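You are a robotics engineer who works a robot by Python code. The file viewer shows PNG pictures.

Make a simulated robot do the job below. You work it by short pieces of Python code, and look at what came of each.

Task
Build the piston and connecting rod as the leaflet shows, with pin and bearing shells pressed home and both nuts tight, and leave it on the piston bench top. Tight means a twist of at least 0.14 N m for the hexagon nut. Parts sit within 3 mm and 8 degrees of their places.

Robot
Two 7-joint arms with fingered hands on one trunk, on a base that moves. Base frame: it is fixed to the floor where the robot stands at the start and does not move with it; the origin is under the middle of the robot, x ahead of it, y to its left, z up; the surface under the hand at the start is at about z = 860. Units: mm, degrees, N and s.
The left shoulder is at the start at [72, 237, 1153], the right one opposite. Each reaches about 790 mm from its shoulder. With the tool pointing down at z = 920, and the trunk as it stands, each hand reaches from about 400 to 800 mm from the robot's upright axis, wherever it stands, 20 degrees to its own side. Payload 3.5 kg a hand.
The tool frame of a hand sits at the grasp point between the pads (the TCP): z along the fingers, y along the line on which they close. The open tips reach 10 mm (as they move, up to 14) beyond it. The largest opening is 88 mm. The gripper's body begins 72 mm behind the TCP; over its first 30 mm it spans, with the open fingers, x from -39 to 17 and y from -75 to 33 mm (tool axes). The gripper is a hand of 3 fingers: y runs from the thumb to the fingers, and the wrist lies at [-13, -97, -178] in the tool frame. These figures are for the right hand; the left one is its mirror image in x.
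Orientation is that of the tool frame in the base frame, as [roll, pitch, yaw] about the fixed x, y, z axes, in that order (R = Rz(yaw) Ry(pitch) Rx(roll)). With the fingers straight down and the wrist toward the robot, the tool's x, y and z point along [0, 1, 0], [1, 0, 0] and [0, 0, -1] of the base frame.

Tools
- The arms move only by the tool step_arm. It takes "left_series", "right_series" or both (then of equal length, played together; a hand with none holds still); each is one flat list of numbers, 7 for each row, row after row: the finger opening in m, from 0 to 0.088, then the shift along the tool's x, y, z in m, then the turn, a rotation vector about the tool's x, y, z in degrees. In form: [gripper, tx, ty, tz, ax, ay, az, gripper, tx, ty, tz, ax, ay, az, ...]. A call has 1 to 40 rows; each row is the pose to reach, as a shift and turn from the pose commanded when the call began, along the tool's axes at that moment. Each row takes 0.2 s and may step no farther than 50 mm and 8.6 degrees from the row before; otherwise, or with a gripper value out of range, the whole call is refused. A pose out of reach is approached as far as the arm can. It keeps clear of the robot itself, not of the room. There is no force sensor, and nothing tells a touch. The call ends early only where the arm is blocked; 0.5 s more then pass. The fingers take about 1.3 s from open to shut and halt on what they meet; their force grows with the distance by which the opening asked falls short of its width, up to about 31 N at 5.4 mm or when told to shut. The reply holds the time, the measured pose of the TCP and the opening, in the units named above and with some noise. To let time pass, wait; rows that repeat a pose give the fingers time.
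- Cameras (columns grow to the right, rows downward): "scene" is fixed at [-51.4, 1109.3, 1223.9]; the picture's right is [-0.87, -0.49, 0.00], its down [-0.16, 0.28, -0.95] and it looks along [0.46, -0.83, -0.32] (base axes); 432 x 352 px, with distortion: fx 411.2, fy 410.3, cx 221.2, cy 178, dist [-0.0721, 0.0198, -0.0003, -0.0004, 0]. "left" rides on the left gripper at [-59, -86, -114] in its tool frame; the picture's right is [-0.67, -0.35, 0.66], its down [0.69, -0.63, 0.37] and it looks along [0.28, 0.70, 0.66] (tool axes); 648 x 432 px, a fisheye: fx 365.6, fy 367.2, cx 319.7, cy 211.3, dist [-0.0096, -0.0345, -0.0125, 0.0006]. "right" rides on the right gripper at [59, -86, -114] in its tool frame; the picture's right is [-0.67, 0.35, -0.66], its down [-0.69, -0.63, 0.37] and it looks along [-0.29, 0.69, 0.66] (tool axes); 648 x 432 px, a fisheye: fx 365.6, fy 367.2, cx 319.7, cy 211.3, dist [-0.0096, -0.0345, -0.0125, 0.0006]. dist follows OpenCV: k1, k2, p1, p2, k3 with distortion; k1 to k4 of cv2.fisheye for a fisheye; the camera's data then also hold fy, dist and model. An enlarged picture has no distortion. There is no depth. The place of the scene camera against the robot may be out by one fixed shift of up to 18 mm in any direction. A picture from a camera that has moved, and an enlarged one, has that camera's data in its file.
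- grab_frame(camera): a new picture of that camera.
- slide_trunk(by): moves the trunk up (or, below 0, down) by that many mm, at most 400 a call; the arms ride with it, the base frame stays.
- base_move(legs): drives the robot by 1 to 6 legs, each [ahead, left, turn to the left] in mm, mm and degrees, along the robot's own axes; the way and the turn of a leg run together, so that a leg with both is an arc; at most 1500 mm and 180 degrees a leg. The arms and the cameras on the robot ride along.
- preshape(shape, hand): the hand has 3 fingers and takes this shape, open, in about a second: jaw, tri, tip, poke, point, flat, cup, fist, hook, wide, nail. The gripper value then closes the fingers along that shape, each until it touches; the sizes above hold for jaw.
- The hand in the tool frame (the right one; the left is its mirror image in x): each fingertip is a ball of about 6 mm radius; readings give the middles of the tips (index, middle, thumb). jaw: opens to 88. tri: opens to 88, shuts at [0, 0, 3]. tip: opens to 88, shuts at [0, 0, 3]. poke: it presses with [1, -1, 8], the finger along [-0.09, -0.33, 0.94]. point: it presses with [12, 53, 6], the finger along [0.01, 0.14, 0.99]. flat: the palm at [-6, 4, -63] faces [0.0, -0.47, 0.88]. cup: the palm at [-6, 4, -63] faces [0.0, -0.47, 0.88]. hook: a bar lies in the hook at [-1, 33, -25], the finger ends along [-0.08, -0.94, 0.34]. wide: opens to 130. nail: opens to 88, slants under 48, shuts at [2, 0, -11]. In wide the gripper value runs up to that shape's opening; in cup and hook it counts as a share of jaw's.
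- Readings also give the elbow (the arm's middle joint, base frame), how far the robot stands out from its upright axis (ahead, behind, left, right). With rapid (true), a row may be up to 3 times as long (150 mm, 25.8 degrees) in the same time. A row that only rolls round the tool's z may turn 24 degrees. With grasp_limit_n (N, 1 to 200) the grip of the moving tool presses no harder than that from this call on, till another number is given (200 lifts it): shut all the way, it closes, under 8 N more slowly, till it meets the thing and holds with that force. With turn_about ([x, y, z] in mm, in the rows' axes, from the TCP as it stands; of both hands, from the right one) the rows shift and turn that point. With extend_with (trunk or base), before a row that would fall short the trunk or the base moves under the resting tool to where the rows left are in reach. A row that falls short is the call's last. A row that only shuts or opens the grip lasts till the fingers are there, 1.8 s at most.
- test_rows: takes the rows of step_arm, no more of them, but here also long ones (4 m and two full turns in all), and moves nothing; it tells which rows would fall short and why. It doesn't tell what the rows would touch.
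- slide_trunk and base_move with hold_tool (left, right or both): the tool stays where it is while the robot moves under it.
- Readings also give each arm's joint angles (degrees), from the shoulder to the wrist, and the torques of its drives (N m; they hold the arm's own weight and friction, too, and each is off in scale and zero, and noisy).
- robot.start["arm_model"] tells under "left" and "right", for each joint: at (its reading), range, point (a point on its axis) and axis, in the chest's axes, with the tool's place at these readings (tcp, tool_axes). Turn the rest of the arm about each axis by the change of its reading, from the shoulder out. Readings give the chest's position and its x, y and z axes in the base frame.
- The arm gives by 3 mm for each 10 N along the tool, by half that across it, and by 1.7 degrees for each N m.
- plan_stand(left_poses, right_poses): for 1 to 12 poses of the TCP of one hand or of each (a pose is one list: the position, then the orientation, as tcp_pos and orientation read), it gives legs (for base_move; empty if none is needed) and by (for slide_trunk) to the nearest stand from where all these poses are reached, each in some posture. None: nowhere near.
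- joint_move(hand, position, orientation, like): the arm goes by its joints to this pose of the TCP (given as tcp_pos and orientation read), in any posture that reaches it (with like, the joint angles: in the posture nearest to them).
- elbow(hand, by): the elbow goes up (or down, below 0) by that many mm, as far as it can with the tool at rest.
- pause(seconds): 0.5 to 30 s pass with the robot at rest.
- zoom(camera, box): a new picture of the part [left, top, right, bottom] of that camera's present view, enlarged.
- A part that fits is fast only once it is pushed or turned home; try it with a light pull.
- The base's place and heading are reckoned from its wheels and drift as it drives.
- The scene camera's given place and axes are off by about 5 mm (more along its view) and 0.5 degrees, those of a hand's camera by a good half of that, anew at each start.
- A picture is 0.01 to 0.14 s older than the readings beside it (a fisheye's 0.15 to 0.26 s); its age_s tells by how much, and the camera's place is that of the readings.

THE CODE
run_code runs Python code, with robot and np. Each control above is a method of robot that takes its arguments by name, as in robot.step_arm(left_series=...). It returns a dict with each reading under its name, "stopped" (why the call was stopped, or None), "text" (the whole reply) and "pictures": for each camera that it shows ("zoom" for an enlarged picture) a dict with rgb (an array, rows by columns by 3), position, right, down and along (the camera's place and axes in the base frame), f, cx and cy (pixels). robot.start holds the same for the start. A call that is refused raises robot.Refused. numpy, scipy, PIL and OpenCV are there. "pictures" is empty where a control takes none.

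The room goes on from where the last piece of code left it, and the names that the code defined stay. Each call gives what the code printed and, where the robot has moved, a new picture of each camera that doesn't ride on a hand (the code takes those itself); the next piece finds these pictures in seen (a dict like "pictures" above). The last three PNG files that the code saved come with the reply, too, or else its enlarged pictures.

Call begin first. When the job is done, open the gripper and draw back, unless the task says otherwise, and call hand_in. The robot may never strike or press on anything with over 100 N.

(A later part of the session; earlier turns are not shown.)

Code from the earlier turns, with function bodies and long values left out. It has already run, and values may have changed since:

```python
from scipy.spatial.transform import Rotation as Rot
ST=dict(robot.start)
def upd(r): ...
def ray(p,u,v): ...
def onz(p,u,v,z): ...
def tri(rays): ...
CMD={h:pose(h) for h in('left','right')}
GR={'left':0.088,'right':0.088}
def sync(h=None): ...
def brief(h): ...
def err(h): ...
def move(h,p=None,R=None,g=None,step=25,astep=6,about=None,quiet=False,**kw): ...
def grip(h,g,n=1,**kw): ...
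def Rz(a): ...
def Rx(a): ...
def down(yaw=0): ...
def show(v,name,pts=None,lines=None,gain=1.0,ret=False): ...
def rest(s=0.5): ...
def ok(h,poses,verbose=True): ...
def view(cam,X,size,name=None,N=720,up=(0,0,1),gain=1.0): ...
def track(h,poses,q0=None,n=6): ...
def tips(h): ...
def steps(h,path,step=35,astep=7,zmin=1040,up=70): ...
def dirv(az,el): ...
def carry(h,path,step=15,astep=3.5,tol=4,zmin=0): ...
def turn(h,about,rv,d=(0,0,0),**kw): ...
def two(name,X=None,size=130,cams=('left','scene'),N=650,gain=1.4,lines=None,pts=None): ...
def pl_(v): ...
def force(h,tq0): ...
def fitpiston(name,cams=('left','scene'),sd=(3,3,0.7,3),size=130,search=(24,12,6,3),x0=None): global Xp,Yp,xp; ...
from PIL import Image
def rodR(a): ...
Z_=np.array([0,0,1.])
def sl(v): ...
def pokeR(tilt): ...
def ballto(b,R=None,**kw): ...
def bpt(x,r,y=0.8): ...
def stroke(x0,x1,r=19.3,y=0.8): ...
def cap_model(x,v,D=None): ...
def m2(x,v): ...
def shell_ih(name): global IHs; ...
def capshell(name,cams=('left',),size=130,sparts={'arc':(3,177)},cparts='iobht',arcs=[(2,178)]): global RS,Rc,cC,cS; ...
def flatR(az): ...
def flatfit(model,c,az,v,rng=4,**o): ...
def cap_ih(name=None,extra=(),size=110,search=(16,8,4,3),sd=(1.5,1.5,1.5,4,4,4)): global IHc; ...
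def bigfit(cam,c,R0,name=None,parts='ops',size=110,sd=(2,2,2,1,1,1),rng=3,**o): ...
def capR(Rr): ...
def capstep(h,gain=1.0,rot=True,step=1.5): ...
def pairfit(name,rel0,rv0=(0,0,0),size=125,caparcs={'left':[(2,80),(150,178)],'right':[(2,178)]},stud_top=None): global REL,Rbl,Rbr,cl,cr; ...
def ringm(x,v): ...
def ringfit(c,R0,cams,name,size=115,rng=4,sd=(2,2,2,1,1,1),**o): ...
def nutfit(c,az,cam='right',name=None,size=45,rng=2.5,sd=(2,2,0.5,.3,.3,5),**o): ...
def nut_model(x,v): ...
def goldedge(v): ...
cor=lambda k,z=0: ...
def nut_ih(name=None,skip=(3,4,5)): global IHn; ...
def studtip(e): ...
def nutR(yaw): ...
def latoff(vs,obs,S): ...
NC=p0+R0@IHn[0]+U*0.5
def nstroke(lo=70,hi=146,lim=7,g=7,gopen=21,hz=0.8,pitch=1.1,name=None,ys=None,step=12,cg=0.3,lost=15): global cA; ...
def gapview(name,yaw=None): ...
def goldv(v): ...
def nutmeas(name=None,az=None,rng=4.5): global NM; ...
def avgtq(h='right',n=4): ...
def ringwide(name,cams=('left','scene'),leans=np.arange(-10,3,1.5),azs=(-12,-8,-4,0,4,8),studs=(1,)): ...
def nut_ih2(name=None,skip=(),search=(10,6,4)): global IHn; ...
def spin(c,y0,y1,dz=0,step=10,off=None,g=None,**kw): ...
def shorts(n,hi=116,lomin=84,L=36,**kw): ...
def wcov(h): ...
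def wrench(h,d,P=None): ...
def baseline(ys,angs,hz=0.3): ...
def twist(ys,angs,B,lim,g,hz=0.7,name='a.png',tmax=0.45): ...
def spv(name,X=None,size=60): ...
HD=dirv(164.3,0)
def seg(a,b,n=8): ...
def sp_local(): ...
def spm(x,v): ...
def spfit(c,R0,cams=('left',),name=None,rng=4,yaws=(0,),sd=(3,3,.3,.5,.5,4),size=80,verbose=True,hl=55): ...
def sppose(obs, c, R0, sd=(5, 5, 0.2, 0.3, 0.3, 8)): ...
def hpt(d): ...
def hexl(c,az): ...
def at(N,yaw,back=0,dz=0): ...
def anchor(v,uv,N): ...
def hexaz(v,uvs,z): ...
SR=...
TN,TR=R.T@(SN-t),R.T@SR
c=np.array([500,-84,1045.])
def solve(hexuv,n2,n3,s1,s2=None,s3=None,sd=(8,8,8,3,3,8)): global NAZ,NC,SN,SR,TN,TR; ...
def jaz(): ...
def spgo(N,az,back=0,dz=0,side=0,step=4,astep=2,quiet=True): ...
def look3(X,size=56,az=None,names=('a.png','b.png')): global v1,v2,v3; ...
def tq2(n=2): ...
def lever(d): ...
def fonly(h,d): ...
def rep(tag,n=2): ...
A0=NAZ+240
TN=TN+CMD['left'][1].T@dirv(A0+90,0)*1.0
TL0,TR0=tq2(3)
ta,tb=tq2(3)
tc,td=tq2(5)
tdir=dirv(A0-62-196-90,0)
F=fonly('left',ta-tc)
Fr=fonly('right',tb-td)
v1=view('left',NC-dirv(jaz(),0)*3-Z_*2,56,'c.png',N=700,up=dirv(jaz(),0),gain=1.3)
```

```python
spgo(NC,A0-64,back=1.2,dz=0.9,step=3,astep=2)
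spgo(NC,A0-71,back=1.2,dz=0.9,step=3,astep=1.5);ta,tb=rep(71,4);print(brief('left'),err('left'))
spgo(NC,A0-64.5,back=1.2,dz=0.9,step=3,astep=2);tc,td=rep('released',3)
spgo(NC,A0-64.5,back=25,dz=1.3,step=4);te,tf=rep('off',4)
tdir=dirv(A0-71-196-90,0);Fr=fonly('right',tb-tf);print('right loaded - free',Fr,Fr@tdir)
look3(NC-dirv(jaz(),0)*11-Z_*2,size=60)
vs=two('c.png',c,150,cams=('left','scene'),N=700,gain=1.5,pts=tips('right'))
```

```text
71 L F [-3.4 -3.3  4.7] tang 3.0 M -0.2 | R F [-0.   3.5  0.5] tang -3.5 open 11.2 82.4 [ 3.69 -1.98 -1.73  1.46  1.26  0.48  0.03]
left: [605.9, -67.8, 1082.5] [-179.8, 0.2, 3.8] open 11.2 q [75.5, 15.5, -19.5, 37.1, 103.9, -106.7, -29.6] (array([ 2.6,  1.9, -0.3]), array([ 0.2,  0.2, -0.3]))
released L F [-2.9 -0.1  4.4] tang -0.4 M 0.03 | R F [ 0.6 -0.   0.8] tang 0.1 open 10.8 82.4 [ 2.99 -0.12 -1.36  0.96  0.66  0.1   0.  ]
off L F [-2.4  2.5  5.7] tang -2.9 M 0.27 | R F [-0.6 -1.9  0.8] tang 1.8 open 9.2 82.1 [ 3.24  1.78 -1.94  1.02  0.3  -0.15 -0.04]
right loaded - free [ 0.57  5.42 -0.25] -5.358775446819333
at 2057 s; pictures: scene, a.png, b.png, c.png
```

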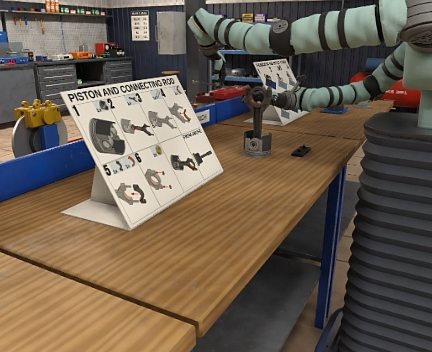

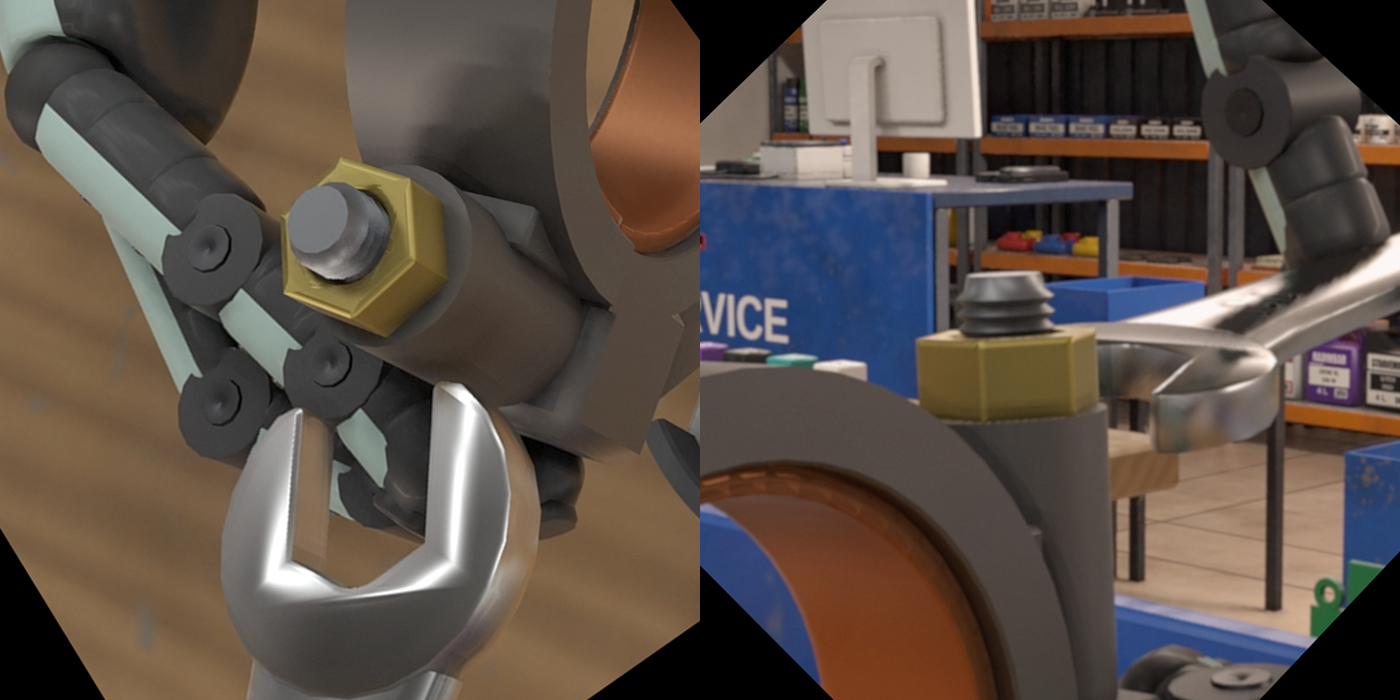

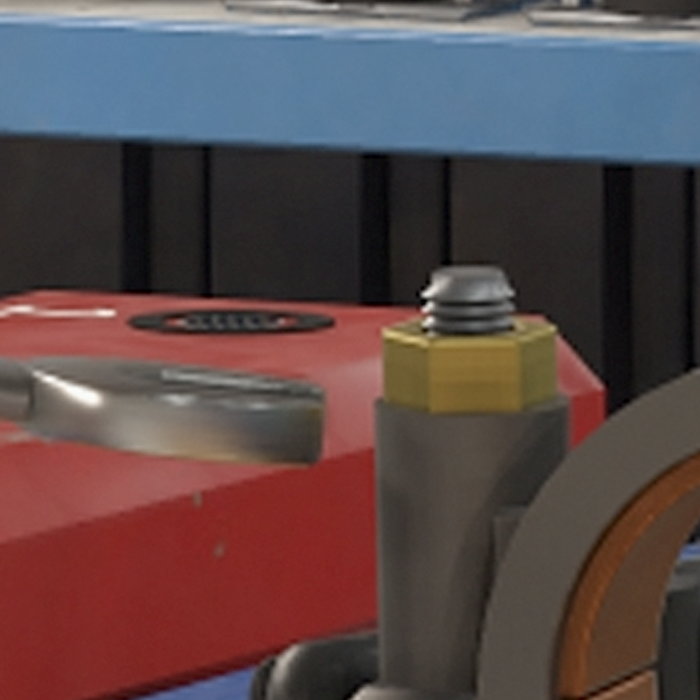

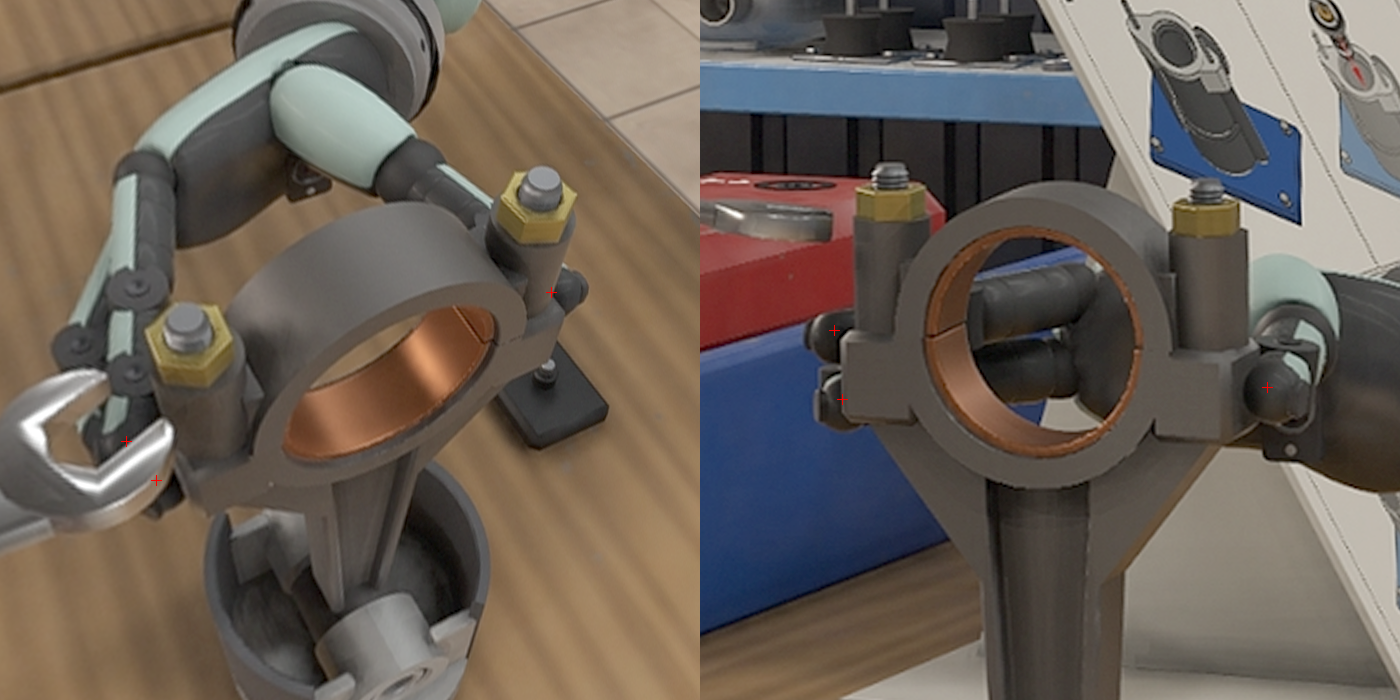

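```python
solve([(341,157),(410,178),(413,256),(354,316),(284,293),(285,214)],(307,332),(470,326),[(292,561),(301,410),(426,544),(434,385),(355,588)],[None,(458,398),None,None,None],[None,None,None,(323,392),None],sd=(8,8,8,6,6,8))
NFd=NC.copy();FAZ=NAZ;print('TN',TN,'normal in tool',TR[:,2],'handle dir world',SR@HD)
NN=NFd+np.array([-71.9,-2.5,-1.5])
def sppose_t(N,az,back=0,dz=0):
    R=Rz((az-jaz()+180)%360-180)@CMD['left'][1];return (N-dirv(az,0)*back+Z_*dz-R@TN,R)
P4=[sppose_t(NFd,225,45,8),sppose_t((NFd+NN)/2,255,50,8),sppose_t(NN,276,35,5)]
q=track('left',P4+[sppose_t(NN,276),sppose_t(NN,256),sppose_t(NN,286,25),sppose_t(NN,316,25),sppose_t(NN,316),sppose_t(NN,336,25),sppose_t(NN,336)])
print(ok('left',P4+[sppose_t(NN,316,25),sppose_t(NN,316)]),ok('left',P4+[sppose_t(NN,316,25),sppose_t(NN,336,25),sppose_t(NN,336)]))
```

```text
N [ 555.2   -67.09 1074.28] jaw az 206.0 normal [-0.03 -0.1   0.99] rms 0.19
nut [ 534.04  -75.38 1079.51] [0.5 0.6 0.4] az 30.1 nut in spanner frame [22.65 -1.83  5.24]
TN [-69.9    3.33   8.96] normal in tool [-0.05  0.1  -0.99] handle dir world [0.98 0.18 0.05]
   left [ 625.   -6. 1096.] [ 68.  25. -20.  53.  95. -98.  -8.] 0.0 elbow [ 324.  162. 1194.] wrist [ 588.   84. 1274.]
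   left [ 544.   34. 1096.] [ 55.  46. -33.  97.  86. -92.  44.] 0.0 elbow [ 267.  275. 1173.] wrist [ 467.   94. 1274.]
   left [ 467.   26. 1092.] [ 61.  59. -51. 121.  81. -97.  91.] 0.0 elbow [ 254.  312. 1226.] wrist [ 373.   55. 1270.]
   left [ 470.   -8. 1087.] [ 68.  55. -59. 119.  80. -97.  96.] 0.0 elbow [ 277.  288. 1238.] wrist [ 377.   20. 1265.]
   left [ 494.  -15. 1087.] [ 67.  55. -57. 110.  83. -79.  63.] 0.0 elbow [ 274.  292. 1237.] wrist [ 416.   43. 1265.]
   left [ 451.   16. 1087.] [ 74.  61. -68. 124.  81. -99. 113.] 0.0 elbow [ 269.  302. 1274.] wrist [ 354.   28. 1265.]
   left [ 406.   -2. 1087.] [ 108.   50. -103.  127.   99. -103.  164.] 0.001 elbow [ 300.  215. 1397.] wrist [ 316.  -40. 1265.]
   left [ 424.  -19. 1087.] [ 111.   46. -105.  122.  100.  -98.  161.] 0.0 elbow [ 305.  191. 1405.] wrist [ 334.  -58. 1265.]
   left [ 383.  -26. 1087.] [ 140.   25. -131.  121.  117.  -68.  170.] 0.015 elbow [ 250.   52. 1505.] wrist [ 312.  -93. 1265.]
   left [ 406.  -36. 1087.] [ 135.   26. -128.  115.  118.  -74.  169.] 0.0 elbow [ 266.   63. 1489.] wrist [ 335. -103. 1265.]
True True
at 2057 s; pictures: scene
```

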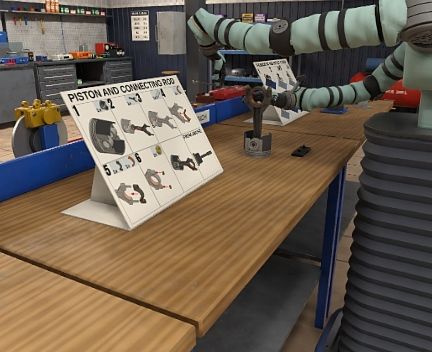

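```python
spgo(NFd,jaz(),back=35,dz=6,step=5)
def level(f=1.0,up=Z_):
    t,R=CMD['left'];n=(R@TR)[:,2];rv=np.cross(n,up);rv=rv/np.linalg.norm(rv)*np.degrees(np.arccos(n@up))*f
    return turn('left',t+R@TN,rv,step=4,astep=2,quiet=True)
level(0.85)
P4=[sppose_t(NFd,225,45,8),sppose_t((NFd+NN)/2,255,50,8),sppose_t(NN,280,35,5),sppose_t(NN,300,30,3),sppose_t(NN,318,27,2),sppose_t(NN,335,25,1)]
print(ok('left',P4));print(carry('left',P4,step=14,astep=4,tol=3.5));rest(0.5)
look3(NN-dirv(jaz(),0)*12-Z_*2,size=64)
view('right',CMD['left'][0],70,'c.png',N=700,gain=1.4);
```

```text
left hand would fall short: row 12, 14 (row 12: joint 7 at its end (1 is at the shoulder); short by 3.0 mm and 2.0 degrees; another posture of the arm reaches the last pose; with extend_with the robot looks for a place from which the rows are in reach)
False
left: [623.5, -5.3, 1095.9] [177.3, 0.9, 29.1] open 9.0 q [64.9, 22.5, -12.7, 56.5, 92.3, -100.9, -7.8] (array([-1.6,  0.4,  2.7]), array([ 2.5, -0.4, -0.2])) [316.2, 159.2, 1175.0]
left: [541.6, 34.8, 1096.3] [176.0, -0.1, 59.0] open 10.6 q [45.2, 33.2, -15.7, 101.0, 79.5, -104.4, 40.1] (array([-1.8,  0.7,  3.9]), array([ 2.6, -0.7, -0.3])) [255.2, 236.7, 1110.8]
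left: [455.9, 27.0, 1091.7] [175.0, 0.1, 84.1] open 10.5 q [39.1, 35.1, -23.2, 126.3, 74.7, -128.4, 89.6] (array([-3.1,  0.2,  3. ]), array([ 2.3, -0.5, -0.2])) [227.7, 251.6, 1089.0]
left: [423.9, 15.9, 1089.4] [174.2, 0.0, 104.0] open 10.5 q [47.5, 38.0, -38.9, 131.2, 93.7, -159.4, 144.0] (array([-2. ,  0.8,  2.7]), array([ 2.6, -0.4, -0.3])) [256.8, 249.8, 1121.1]
left: [398.3, -5.8, 1088.6] [173.3, 0.5, 122.3] open 0.1 q [146.9, 19.0, -142.9, 129.0, 89.5, -52.0, 172.9] (array([-2.9, -3.2,  2.9]), array([ 2.7, -0.6,  0.1])) [221.9, 23.9, 1522.0]
OPENING CHANGED
False
at 2071 s; pictures: scene, a.png, b.png, c.png
```

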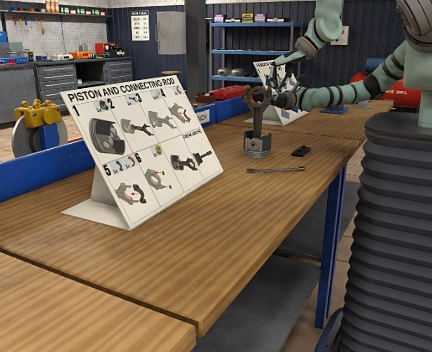

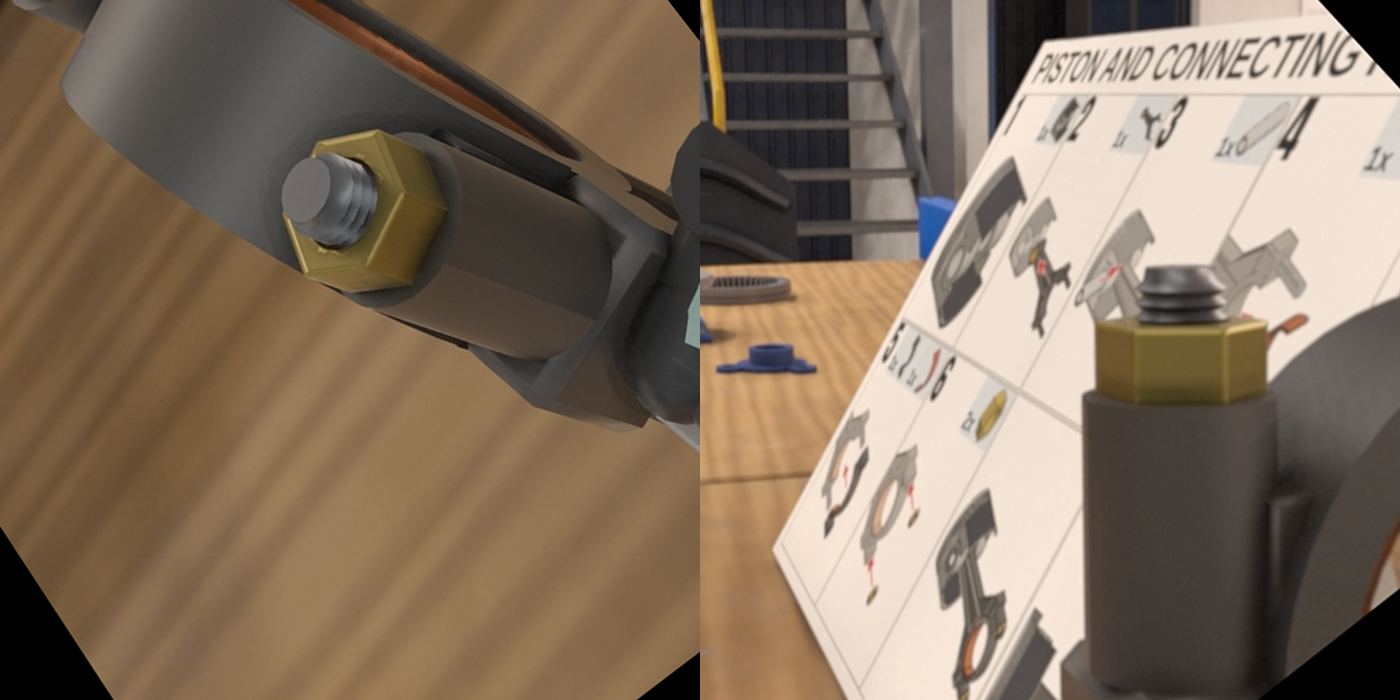

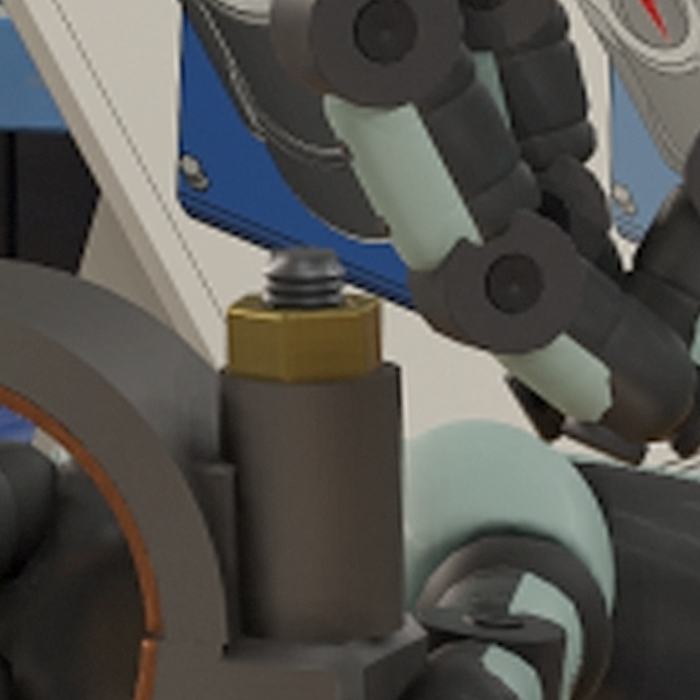

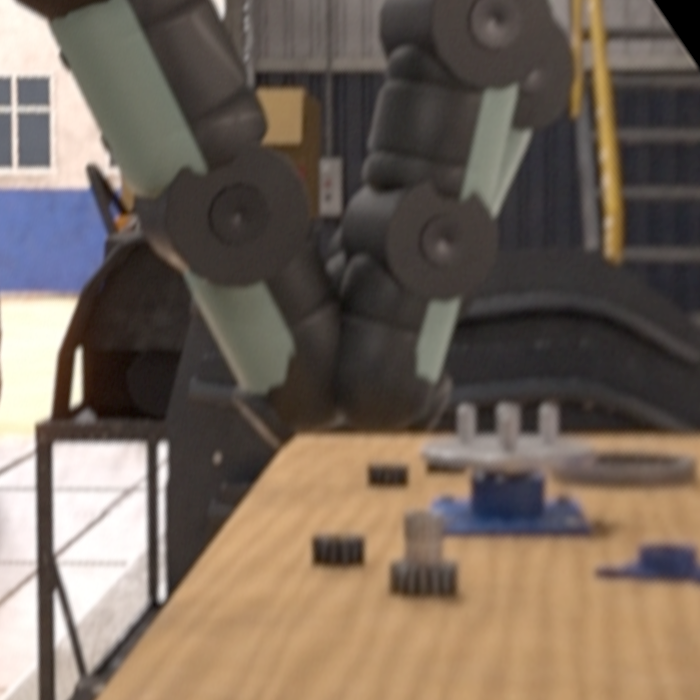

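```python
sync('left');print(brief('left'),brief('right'))
vsA=view('scene',np.array([390,0,866.]),260,'a.png',N=1000,gain=1.4)
vs=two('b.png',c,150,cams=('left','scene'),N=700,gain=1.5,pts=tips('right'))
r=robot.grab_frame(camera='left');Image.fromarray(r['pictures']['left']['rgb']).resize((972,648),Image.LANCZOS).save('c.png')
```

```text
left: [398.5, -4.0, 1088.6] [173.4, 0.4, 122.2] open 0.1 q [147.0, 18.9, -142.7, 128.9, 90.0, -52.3, 172.6] right: [498.7, -83.0, 1040.0] [105.8, -89.6, 165.6] open 82.2 q [37.1, 30.6, -52.9, 89.9, 34.5, 3.2, 99.5]
at 2071 s; pictures: a.png, b.png, c.png
```

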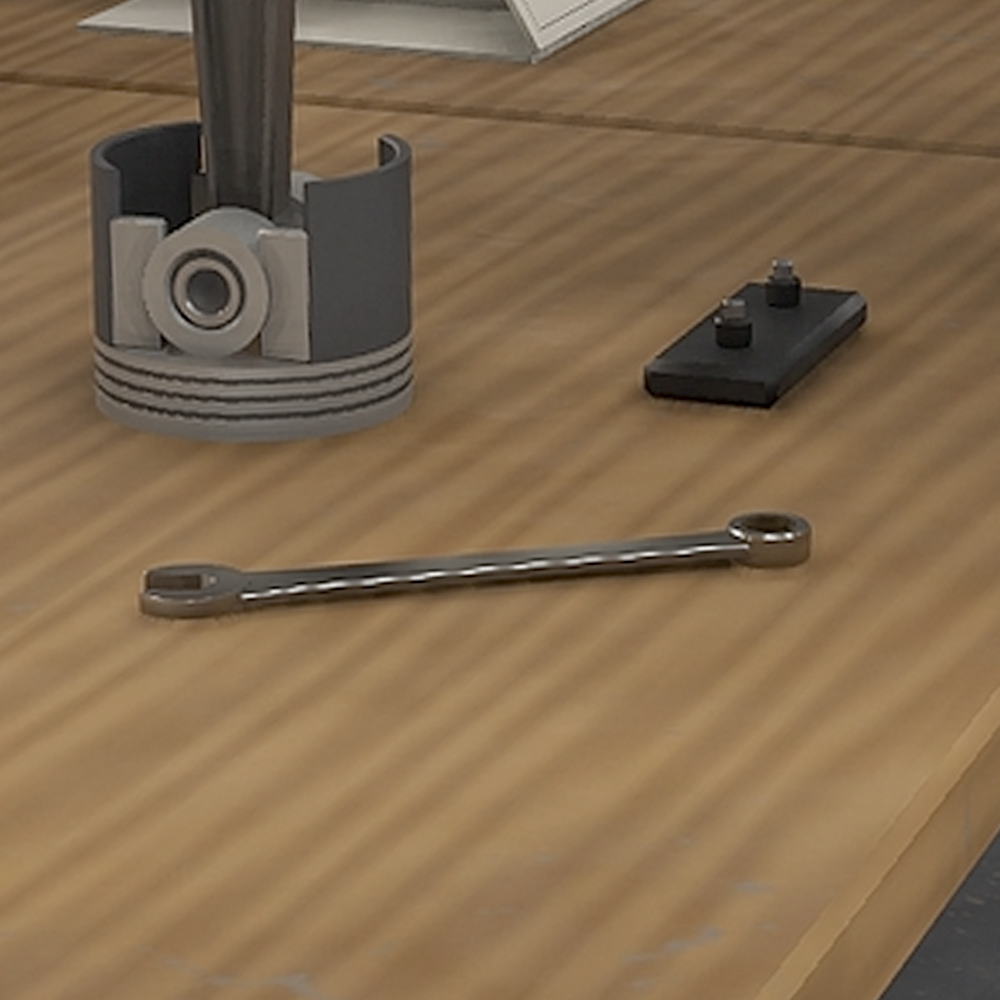

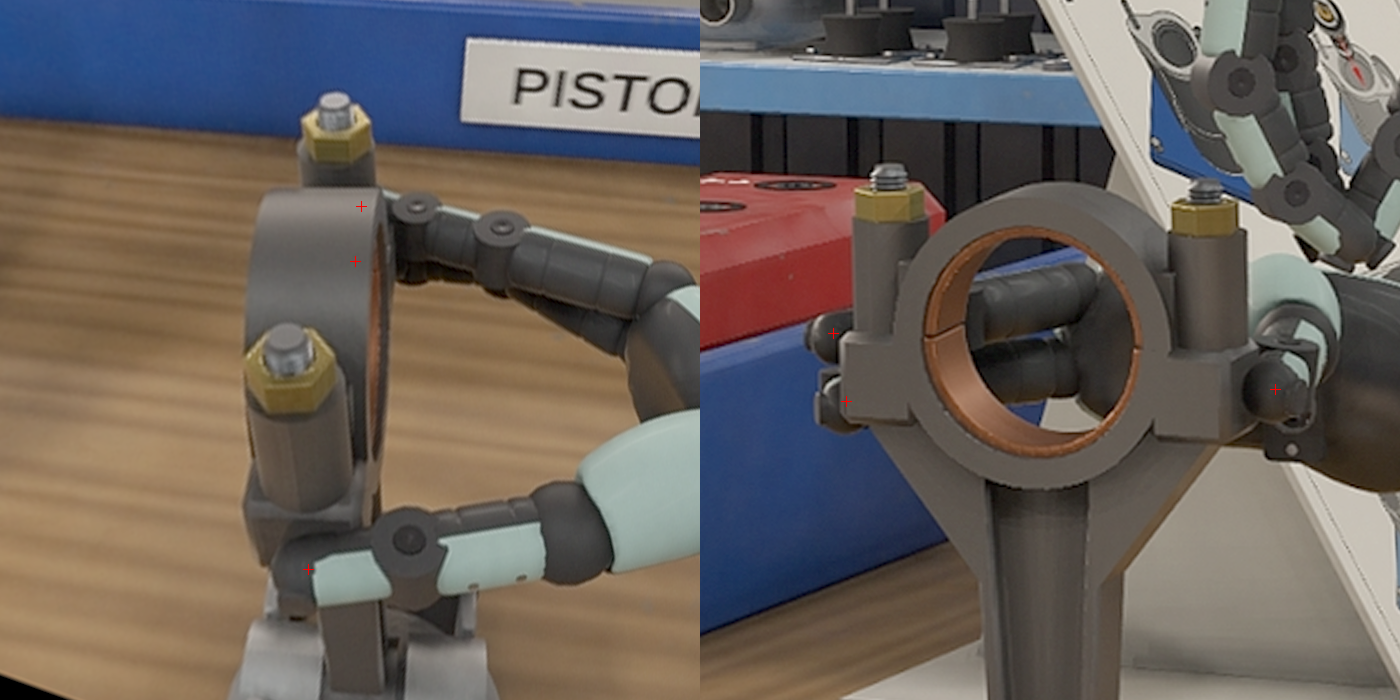

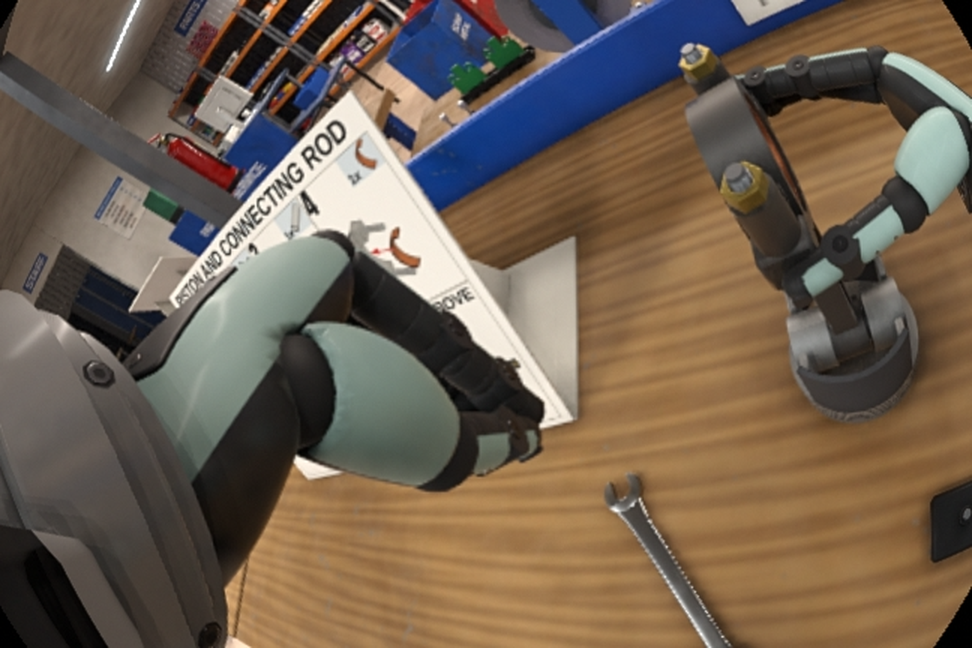

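```python
H_=onz(vsA,188,580,865);R_=onz(vsA,768,522,868.5);print(H_,R_,np.linalg.norm(H_-R_),np.degrees(np.arctan2(*(H_-R_)[[1,0]])))
v1=view('left',H_+(R_-H_)*0.2,110,'a.png',N=800,up=(H_-R_)/np.linalg.norm(H_-R_),gain=1.4)
vs=fitpiston('b.png',cams=('right','scene'))
c_,R_b,vs=ringfit(np.array([498,-78,1048.]),rodR(-1),('left','right','scene'),'c.png',studs=(),sd=(3,3,2,3,3,3));print(R_b)
```

```text
[437.59  89.2  865.  ] [316.18   1.26 868.5 ] 149.94771139304012 35.91607267931428
fit [499.05 -87.88 900.08  93.22] inl 0.65
('left', 'right', 'scene') big [ 498.05  -78.51 1049.25] rot [ 0.27 -0.85  0.61] score 2.81
[[-0.01  1.   -0.06]
 [ 0.01  0.06  1.  ]
 [ 1.    0.01 -0.01]]
at 2071 s; pictures: a.png, b.png
```

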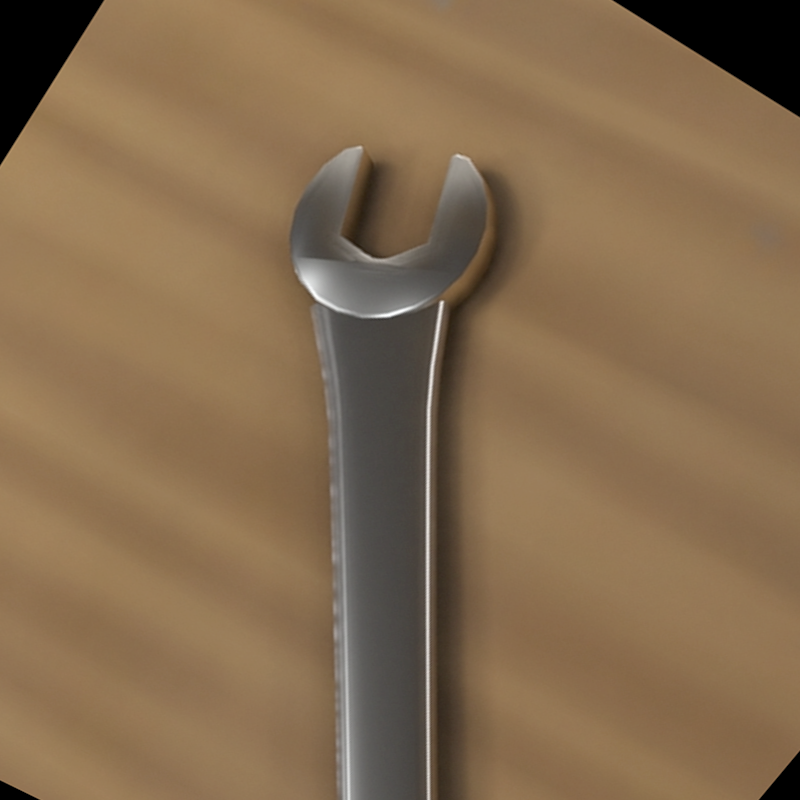

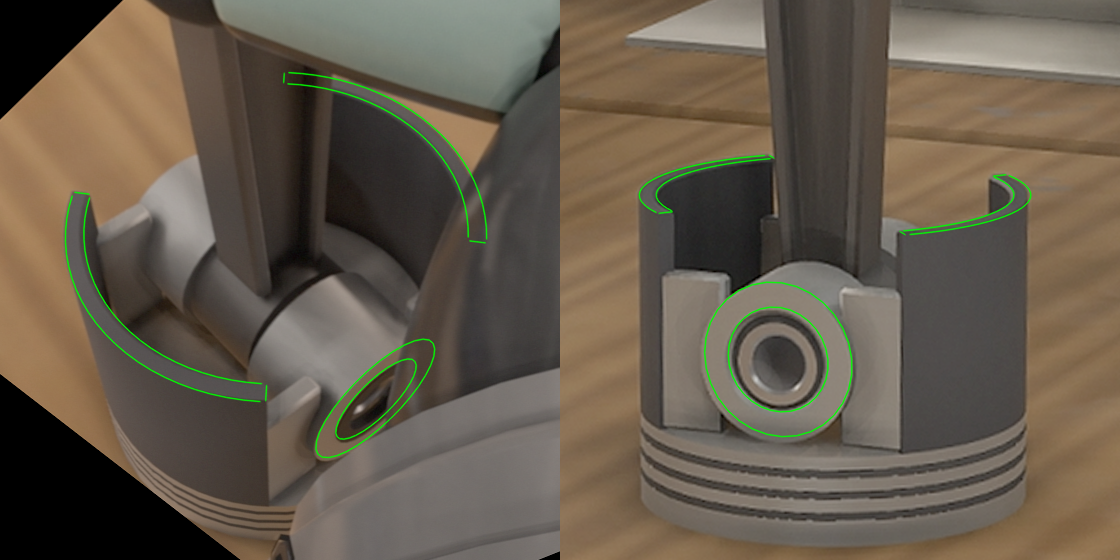

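```python
grip('right',93,n=2,quiet=True);rest(0.5)
grip('left',30,n=2,grasp_limit_n=200,quiet=True)
P5=[([400,30,1090],down(10)),([400,50,1070],down(-25)),([390,50,1040],down(-54))]
if ok('left',P5): steps('left',P5,step=25,astep=6,zmin=0)
for k in range(3):
    if ST['left_elbow'][2]>1220: upd(robot.elbow(hand='left',by=-120));print(ST['left_elbow'],brief('left'),err('left'))
vs=two('b.png',c,150,cams=('left','scene'),N=700,gain=1.5,pts=tips('right'));print(tips('right'))
c_,R_b,vs=ringfit(np.array([498,-83,1048.]),rodR(-1),('left','right','scene'),'c.png',studs=(),sd=(3,3,2,3,3,3));print(R_b)
```

```text
left: [401.5, 32.9, 1085.4] [179.8, 0.3, 100.1] open 29.9 q [134.5, 49.6, -138.3, 135.2, 69.2, -57.5, 147.4] (array([ 1.5,  2.9, -4.6]), array([-0.3, -0.2,  0.1])) [245.2, 191.2, 1493.8]
left: [401.0, 52.0, 1065.7] [179.7, 0.2, 65.2] open 29.9 q [116.1, 73.2, -128.2, 134.3, 52.8, -40.7, 96.0] (array([ 1. ,  2. , -4.3]), array([-0.3, -0.2,  0.2])) [218.1, 312.1, 1424.0]
left: [391.3, 51.4, 1036.3] [179.7, 0.2, 36.3] open 29.9 q [113.6, 72.5, -133.4, 126.8, 65.5, -13.2, 41.6] (array([ 1.3,  1.4, -3.7]), array([-0.4, -0. ,  0.3])) [223.9, 309.5, 1411.6]
[190.9, 372.6, 1292.5] left: [390.6, 51.0, 1035.9] [179.8, 0.2, 36.3] open 30.0 q [66.7, 79.9, -75.6, 127.6, 86.7, -44.7, 25.7] (array([ 0.6,  1. , -4.1]), array([-0.3,  0. ,  0.3]))
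[170.7, 366.2, 1181.3] left: [390.5, 52.7, 1036.6] [179.7, 0.2, 36.3] open 30.0 q [35.6, 66.2, -35.7, 126.2, 91.7, -72.2, 25.0] (array([ 0.5,  2.7, -3.4]), array([-0.4, -0. ,  0.3]))
[[ 551.43  -80.51 1044.64]
 [ 547.89  -79.18 1030.4 ]
 [ 449.1   -83.44 1039.46]]
('left', 'right', 'scene') big [ 499.62  -82.21 1048.47] rot [ 1.61 -1.04 -0.18] score 2.71
[[-0.02  1.   -0.08]
 [ 0.02  0.08  1.  ]
 [ 1.    0.02 -0.02]]
at 2084 s; pictures: scene, b.png
```

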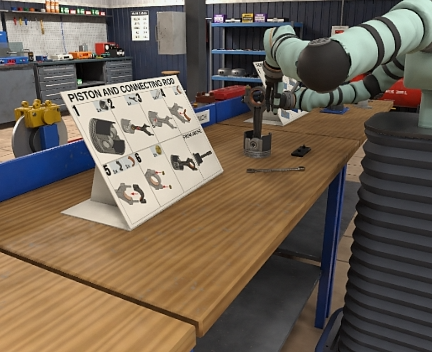

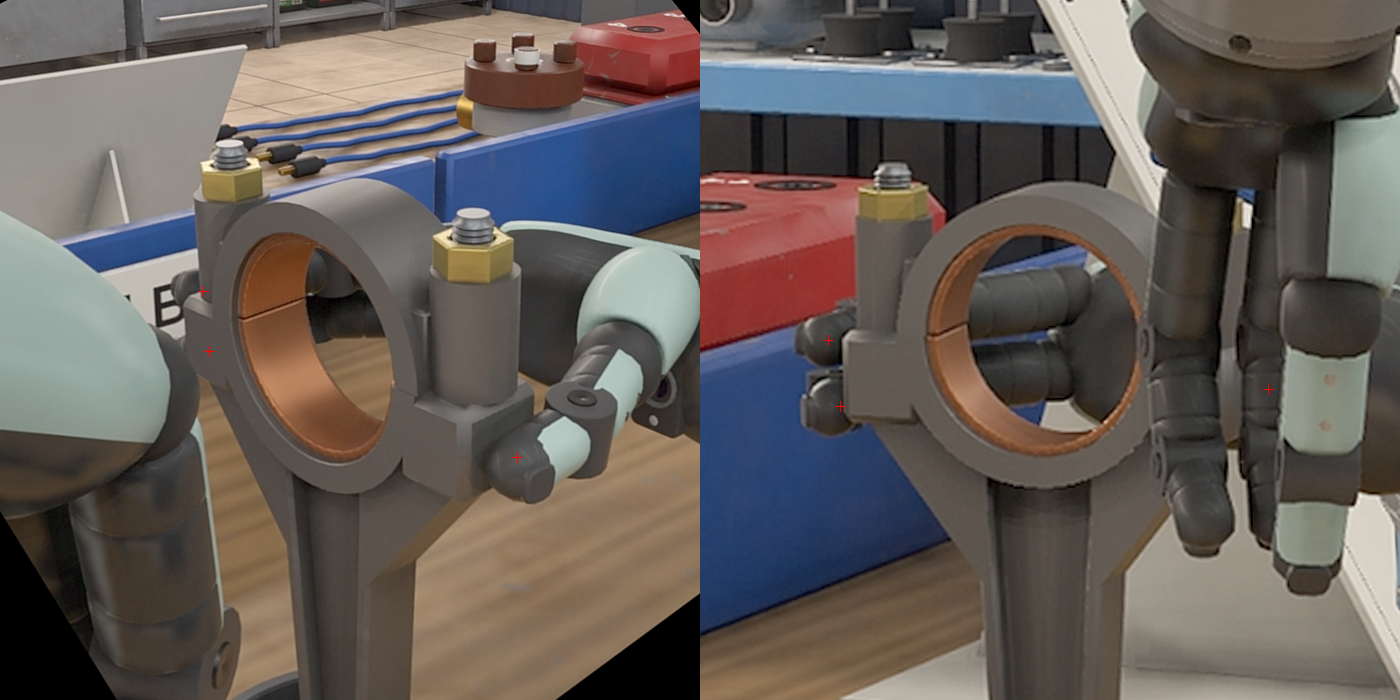

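```python
p,R=CMD['left'];CMD['left']=(p+np.array([1.0,2.2,-4.2]),Rot.from_rotvec([-0.25,-0.2,0.3],degrees=True).as_matrix()@R)
r=upd(robot.preshape(shape='tip',hand='left'));GR['left']=0.088;grip('left',33,n=4);print(ST['left_fingertips'])
hd=dirv(36,0);RGp=np.array([316.2,1.3,0.])
P6=[([345,20,950],down(-54)),([318,2,905],down(-54))]
track('left',P6+[([316,1,870],down(-54)),([350,26,965],down(-54)),([440,90,1020],down(-54)),([400,-20,1020],down(-20)),([385,-60,1010],down(-8)),([400,15,880],down(-8))])
if ok('left',P6+[([316,1,870],down(-54))]):
    steps('left',P6,step=20,zmin=0);rest(0.5)
    v1=view('left',RGp+[8,6,866],70,None,N=700,up=-hd);v3=view('scene',RGp+[0,0,880],70,None,N=700)
    Image.fromarray(np.hstack([show(v,None,gain=1.4,ret=True,pts=tips('left')) for v in(v1,v3)])).save('a.png')
```

```text
left: [390.8, 52.4, 1036.7] [179.7, 0.2, 36.3] open 34.7 q [35.7, 66.2, -35.8, 126.3, 91.7, -72.2, 25.1] err (array([-0.2,  0.2,  0.9]), array([-0.1,  0.2, -0. ]))
[[-0.4, 22.2, 2.3], [7.1, -2.5, -40.1], [-0.4, -23.8, 1.1]]
   left [345.  20. 950.] [ 25.  58. -43. 129.  71. -69.  28.] 0.0 elbow [ 142.  347. 1118.] wrist [ 298.  106. 1128.]
   left [318.   2. 905.] [ 19.  52. -46. 128.  59. -67.  28.] 0.0 elbow [ 120.  332. 1084.] wrist [ 271.   88. 1083.]
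   left [316.   1. 870.] [ 16.  50. -48. 123.  55. -62.  24.] 0.0 elbow [ 108.  323. 1069.] wrist [ 269.   87. 1048.]
   left [350.  26. 965.] [ 27.  60. -42. 129.  74. -69.  28.] 0.0 elbow [ 146.  352. 1130.] wrist [ 303.  112. 1143.]
   left [ 440.   90. 1020.] [ 38.  66. -38. 112.  98. -68.   9.] 0.0 elbow [ 175.  362. 1183.] wrist [ 393.  176. 1198.]
   left [ 400.  -20. 1020.] [ 50.  52. -55. 130.  67. -97.  90.] 0.0 elbow [ 240.  300. 1161.] wrist [ 313.   25. 1198.]
   left [ 385.  -60. 1010.] [  56.   42.  -64.  129.   69. -114.  118.] 0.0 elbow [ 274.  251. 1156.] wrist [ 291.  -34. 1188.]
   left [400.  15. 880.] [ 31.  46. -59. 117.  39. -85.  90.] 0.0 elbow [ 179.  297. 1084.] wrist [ 306.   41. 1058.]
left: [344.6, 17.7, 951.0] [179.7, 0.3, 35.7] open 34.7 q [24.2, 57.6, -41.6, 129.7, 71.2, -69.5, 28.1] (array([-0.4, -2.3,  1. ]), array([-0.4,  0.1, -0.3])) [138.3, 345.8, 1116.4]
left: [317.4, 1.1, 906.7] [179.8, 0.3, 35.7] open 34.7 q [18.1, 52.4, -45.5, 128.9, 59.8, -67.7, 28.0] (array([-0.6, -0.9,  1.7]), array([-0.3,  0.1, -0.3])) [116.9, 333.4, 1081.9]
at 2090 s; pictures: scene, a.png
```

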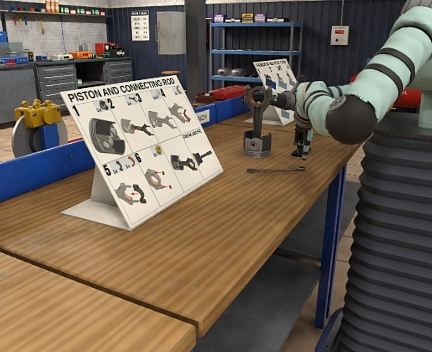

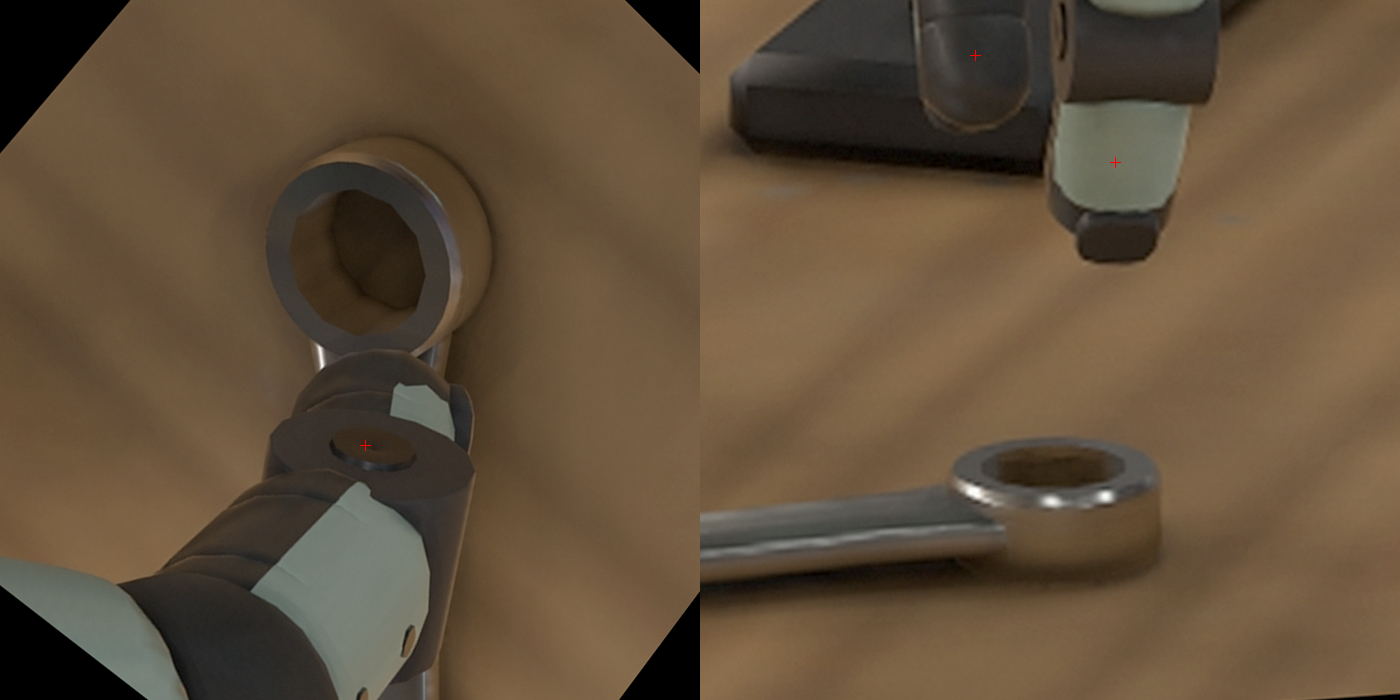

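```python
RC=onz(v1,358,261,868.6);print(RC,onz(v3,355,467,868.6),tri([ray(v1,358,261),ray(v3,355,467)]))
Rg=down(-54);PRg=RC-Rg@np.array([-0.4,-0.8,0]);PRg[2]=869.0
move('left',PRg+Z_*14,Rg,step=10,quiet=True);move('left',PRg+Z_*3,Rg,step=4,quiet=True);tqL,_2=avgtq('left',2)
for dz in (1,0,-1,-2,-3):
    move('left',PRg+Z_*dz,Rg,step=2,quiet=True);rest(0.5);F=force('left',tqL);print(dz,F,ST['left_tcp_pos'])
    if abs(F[2])>2.0: break
PRg=CMD['left'][0].copy();print(tips('left'))
v1=view('left',RC-Z_*2,50,None,N=700,up=-hd);v3=view('scene',RC-Z_*2,50,None,N=700)
Image.fromarray(np.hstack([show(v,None,gain=1.4,ret=True,pts=tips('left')) for v in(v1,v3)])).save('a.png')
```

```text
[314.41   3.08 868.6 ] [314.78   3.89 868.6 ] (array([314.88,   3.  , 868.22]), [0.2043529447389294, 0.20435294473895513])
1 [-0.27  0.55  0.98] [313.6, 2.3, 871.5]
0 [-0.07 -0.01  0.28] [314.1, 1.6, 870.4]
-1 [ 1.45 -0.93 -2.2 ] [314.0, 2.2, 870.8]
[[326.63 -16.08 868.62]
 [318.35   8.67 910.85]
 [299.79  21.29 869.58]]
at 2096 s; pictures: scene, a.png
```

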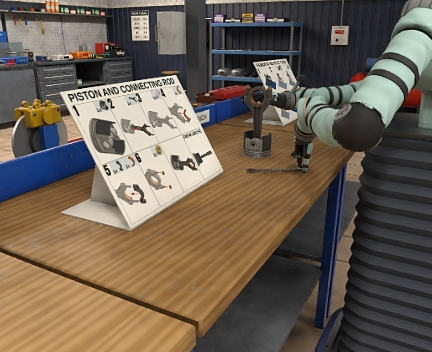

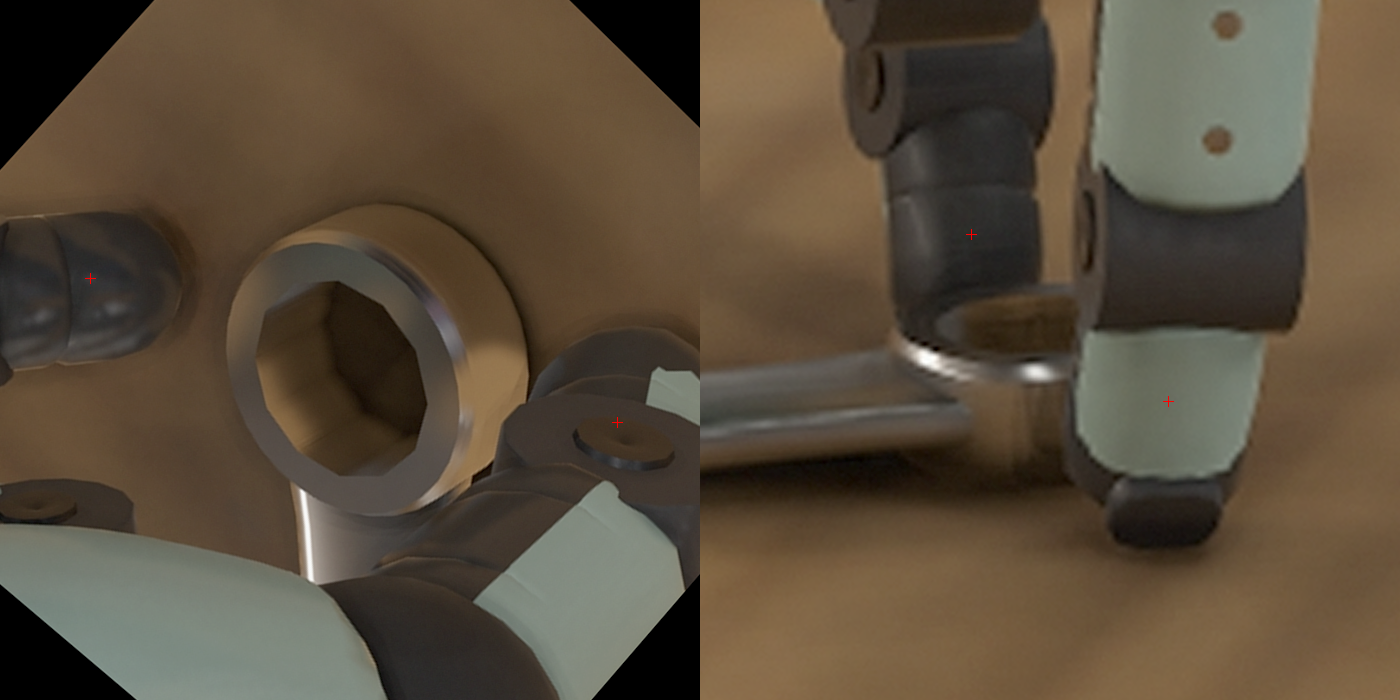

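```python
Rg=down(-54)@Rx(-1.7);move('left',PRg+Z_*2,step=2,quiet=True)
PRg=PRg+hd*1.6-Z_*0.5
move('left',PRg+Z_*2.5,Rg,step=2,quiet=True);move('left',PRg,Rg,step=2,quiet=True);rest(0.5);print(force('left',tqL))
grip('left',8,n=2,grasp_limit_n=6,quiet=True);rest(0.5);print(force('left',tqL),ST['left_fingertips'],ST['left_opening'])
LR=158.;PV=PRg+hd*LR
def arcp(th): return PV-hd*LR*np.cos(np.radians(th))+Z_*LR*np.sin(np.radians(th))
move('left',arcp(9),Rg,step=5);rest(0.5);print(ST['left_fingertips'],ST['left_opening'])
X=CMD['left'][0]-Z_*3
v1=view('left',X,50,None,N=700,up=-hd);v3=view('scene',X,50,None,N=700)
Image.fromarray(np.hstack([show(v,None,gain=1.4,ret=True,pts=tips('left')) for v in(v1,v3)])).save('a.png')
```

```text
[ 0.31 -0.21 -2.45]
[ 1.55 -1.96 -4.98] [[0.1, 12.4, 3.3], [7.4, -2.6, -47.3], [0.1, -15.6, 2.5]] 16.3
left: [317.8, 3.6, 894.1] [178.3, 0.1, 35.7] open 16.1 q [16.1, 52.4, -45.9, 127.2, 57.1, -63.1, 24.8] err (array([-0.3, -1.2,  1.9]), array([-0.1,  0.1, -0.3]))
[[0.2, 12.8, 3.5], [7.3, -2.8, -49.1], [-0.8, -13.3, 2.5]] 16.1
at 2102 s; pictures: scene, a.png
```

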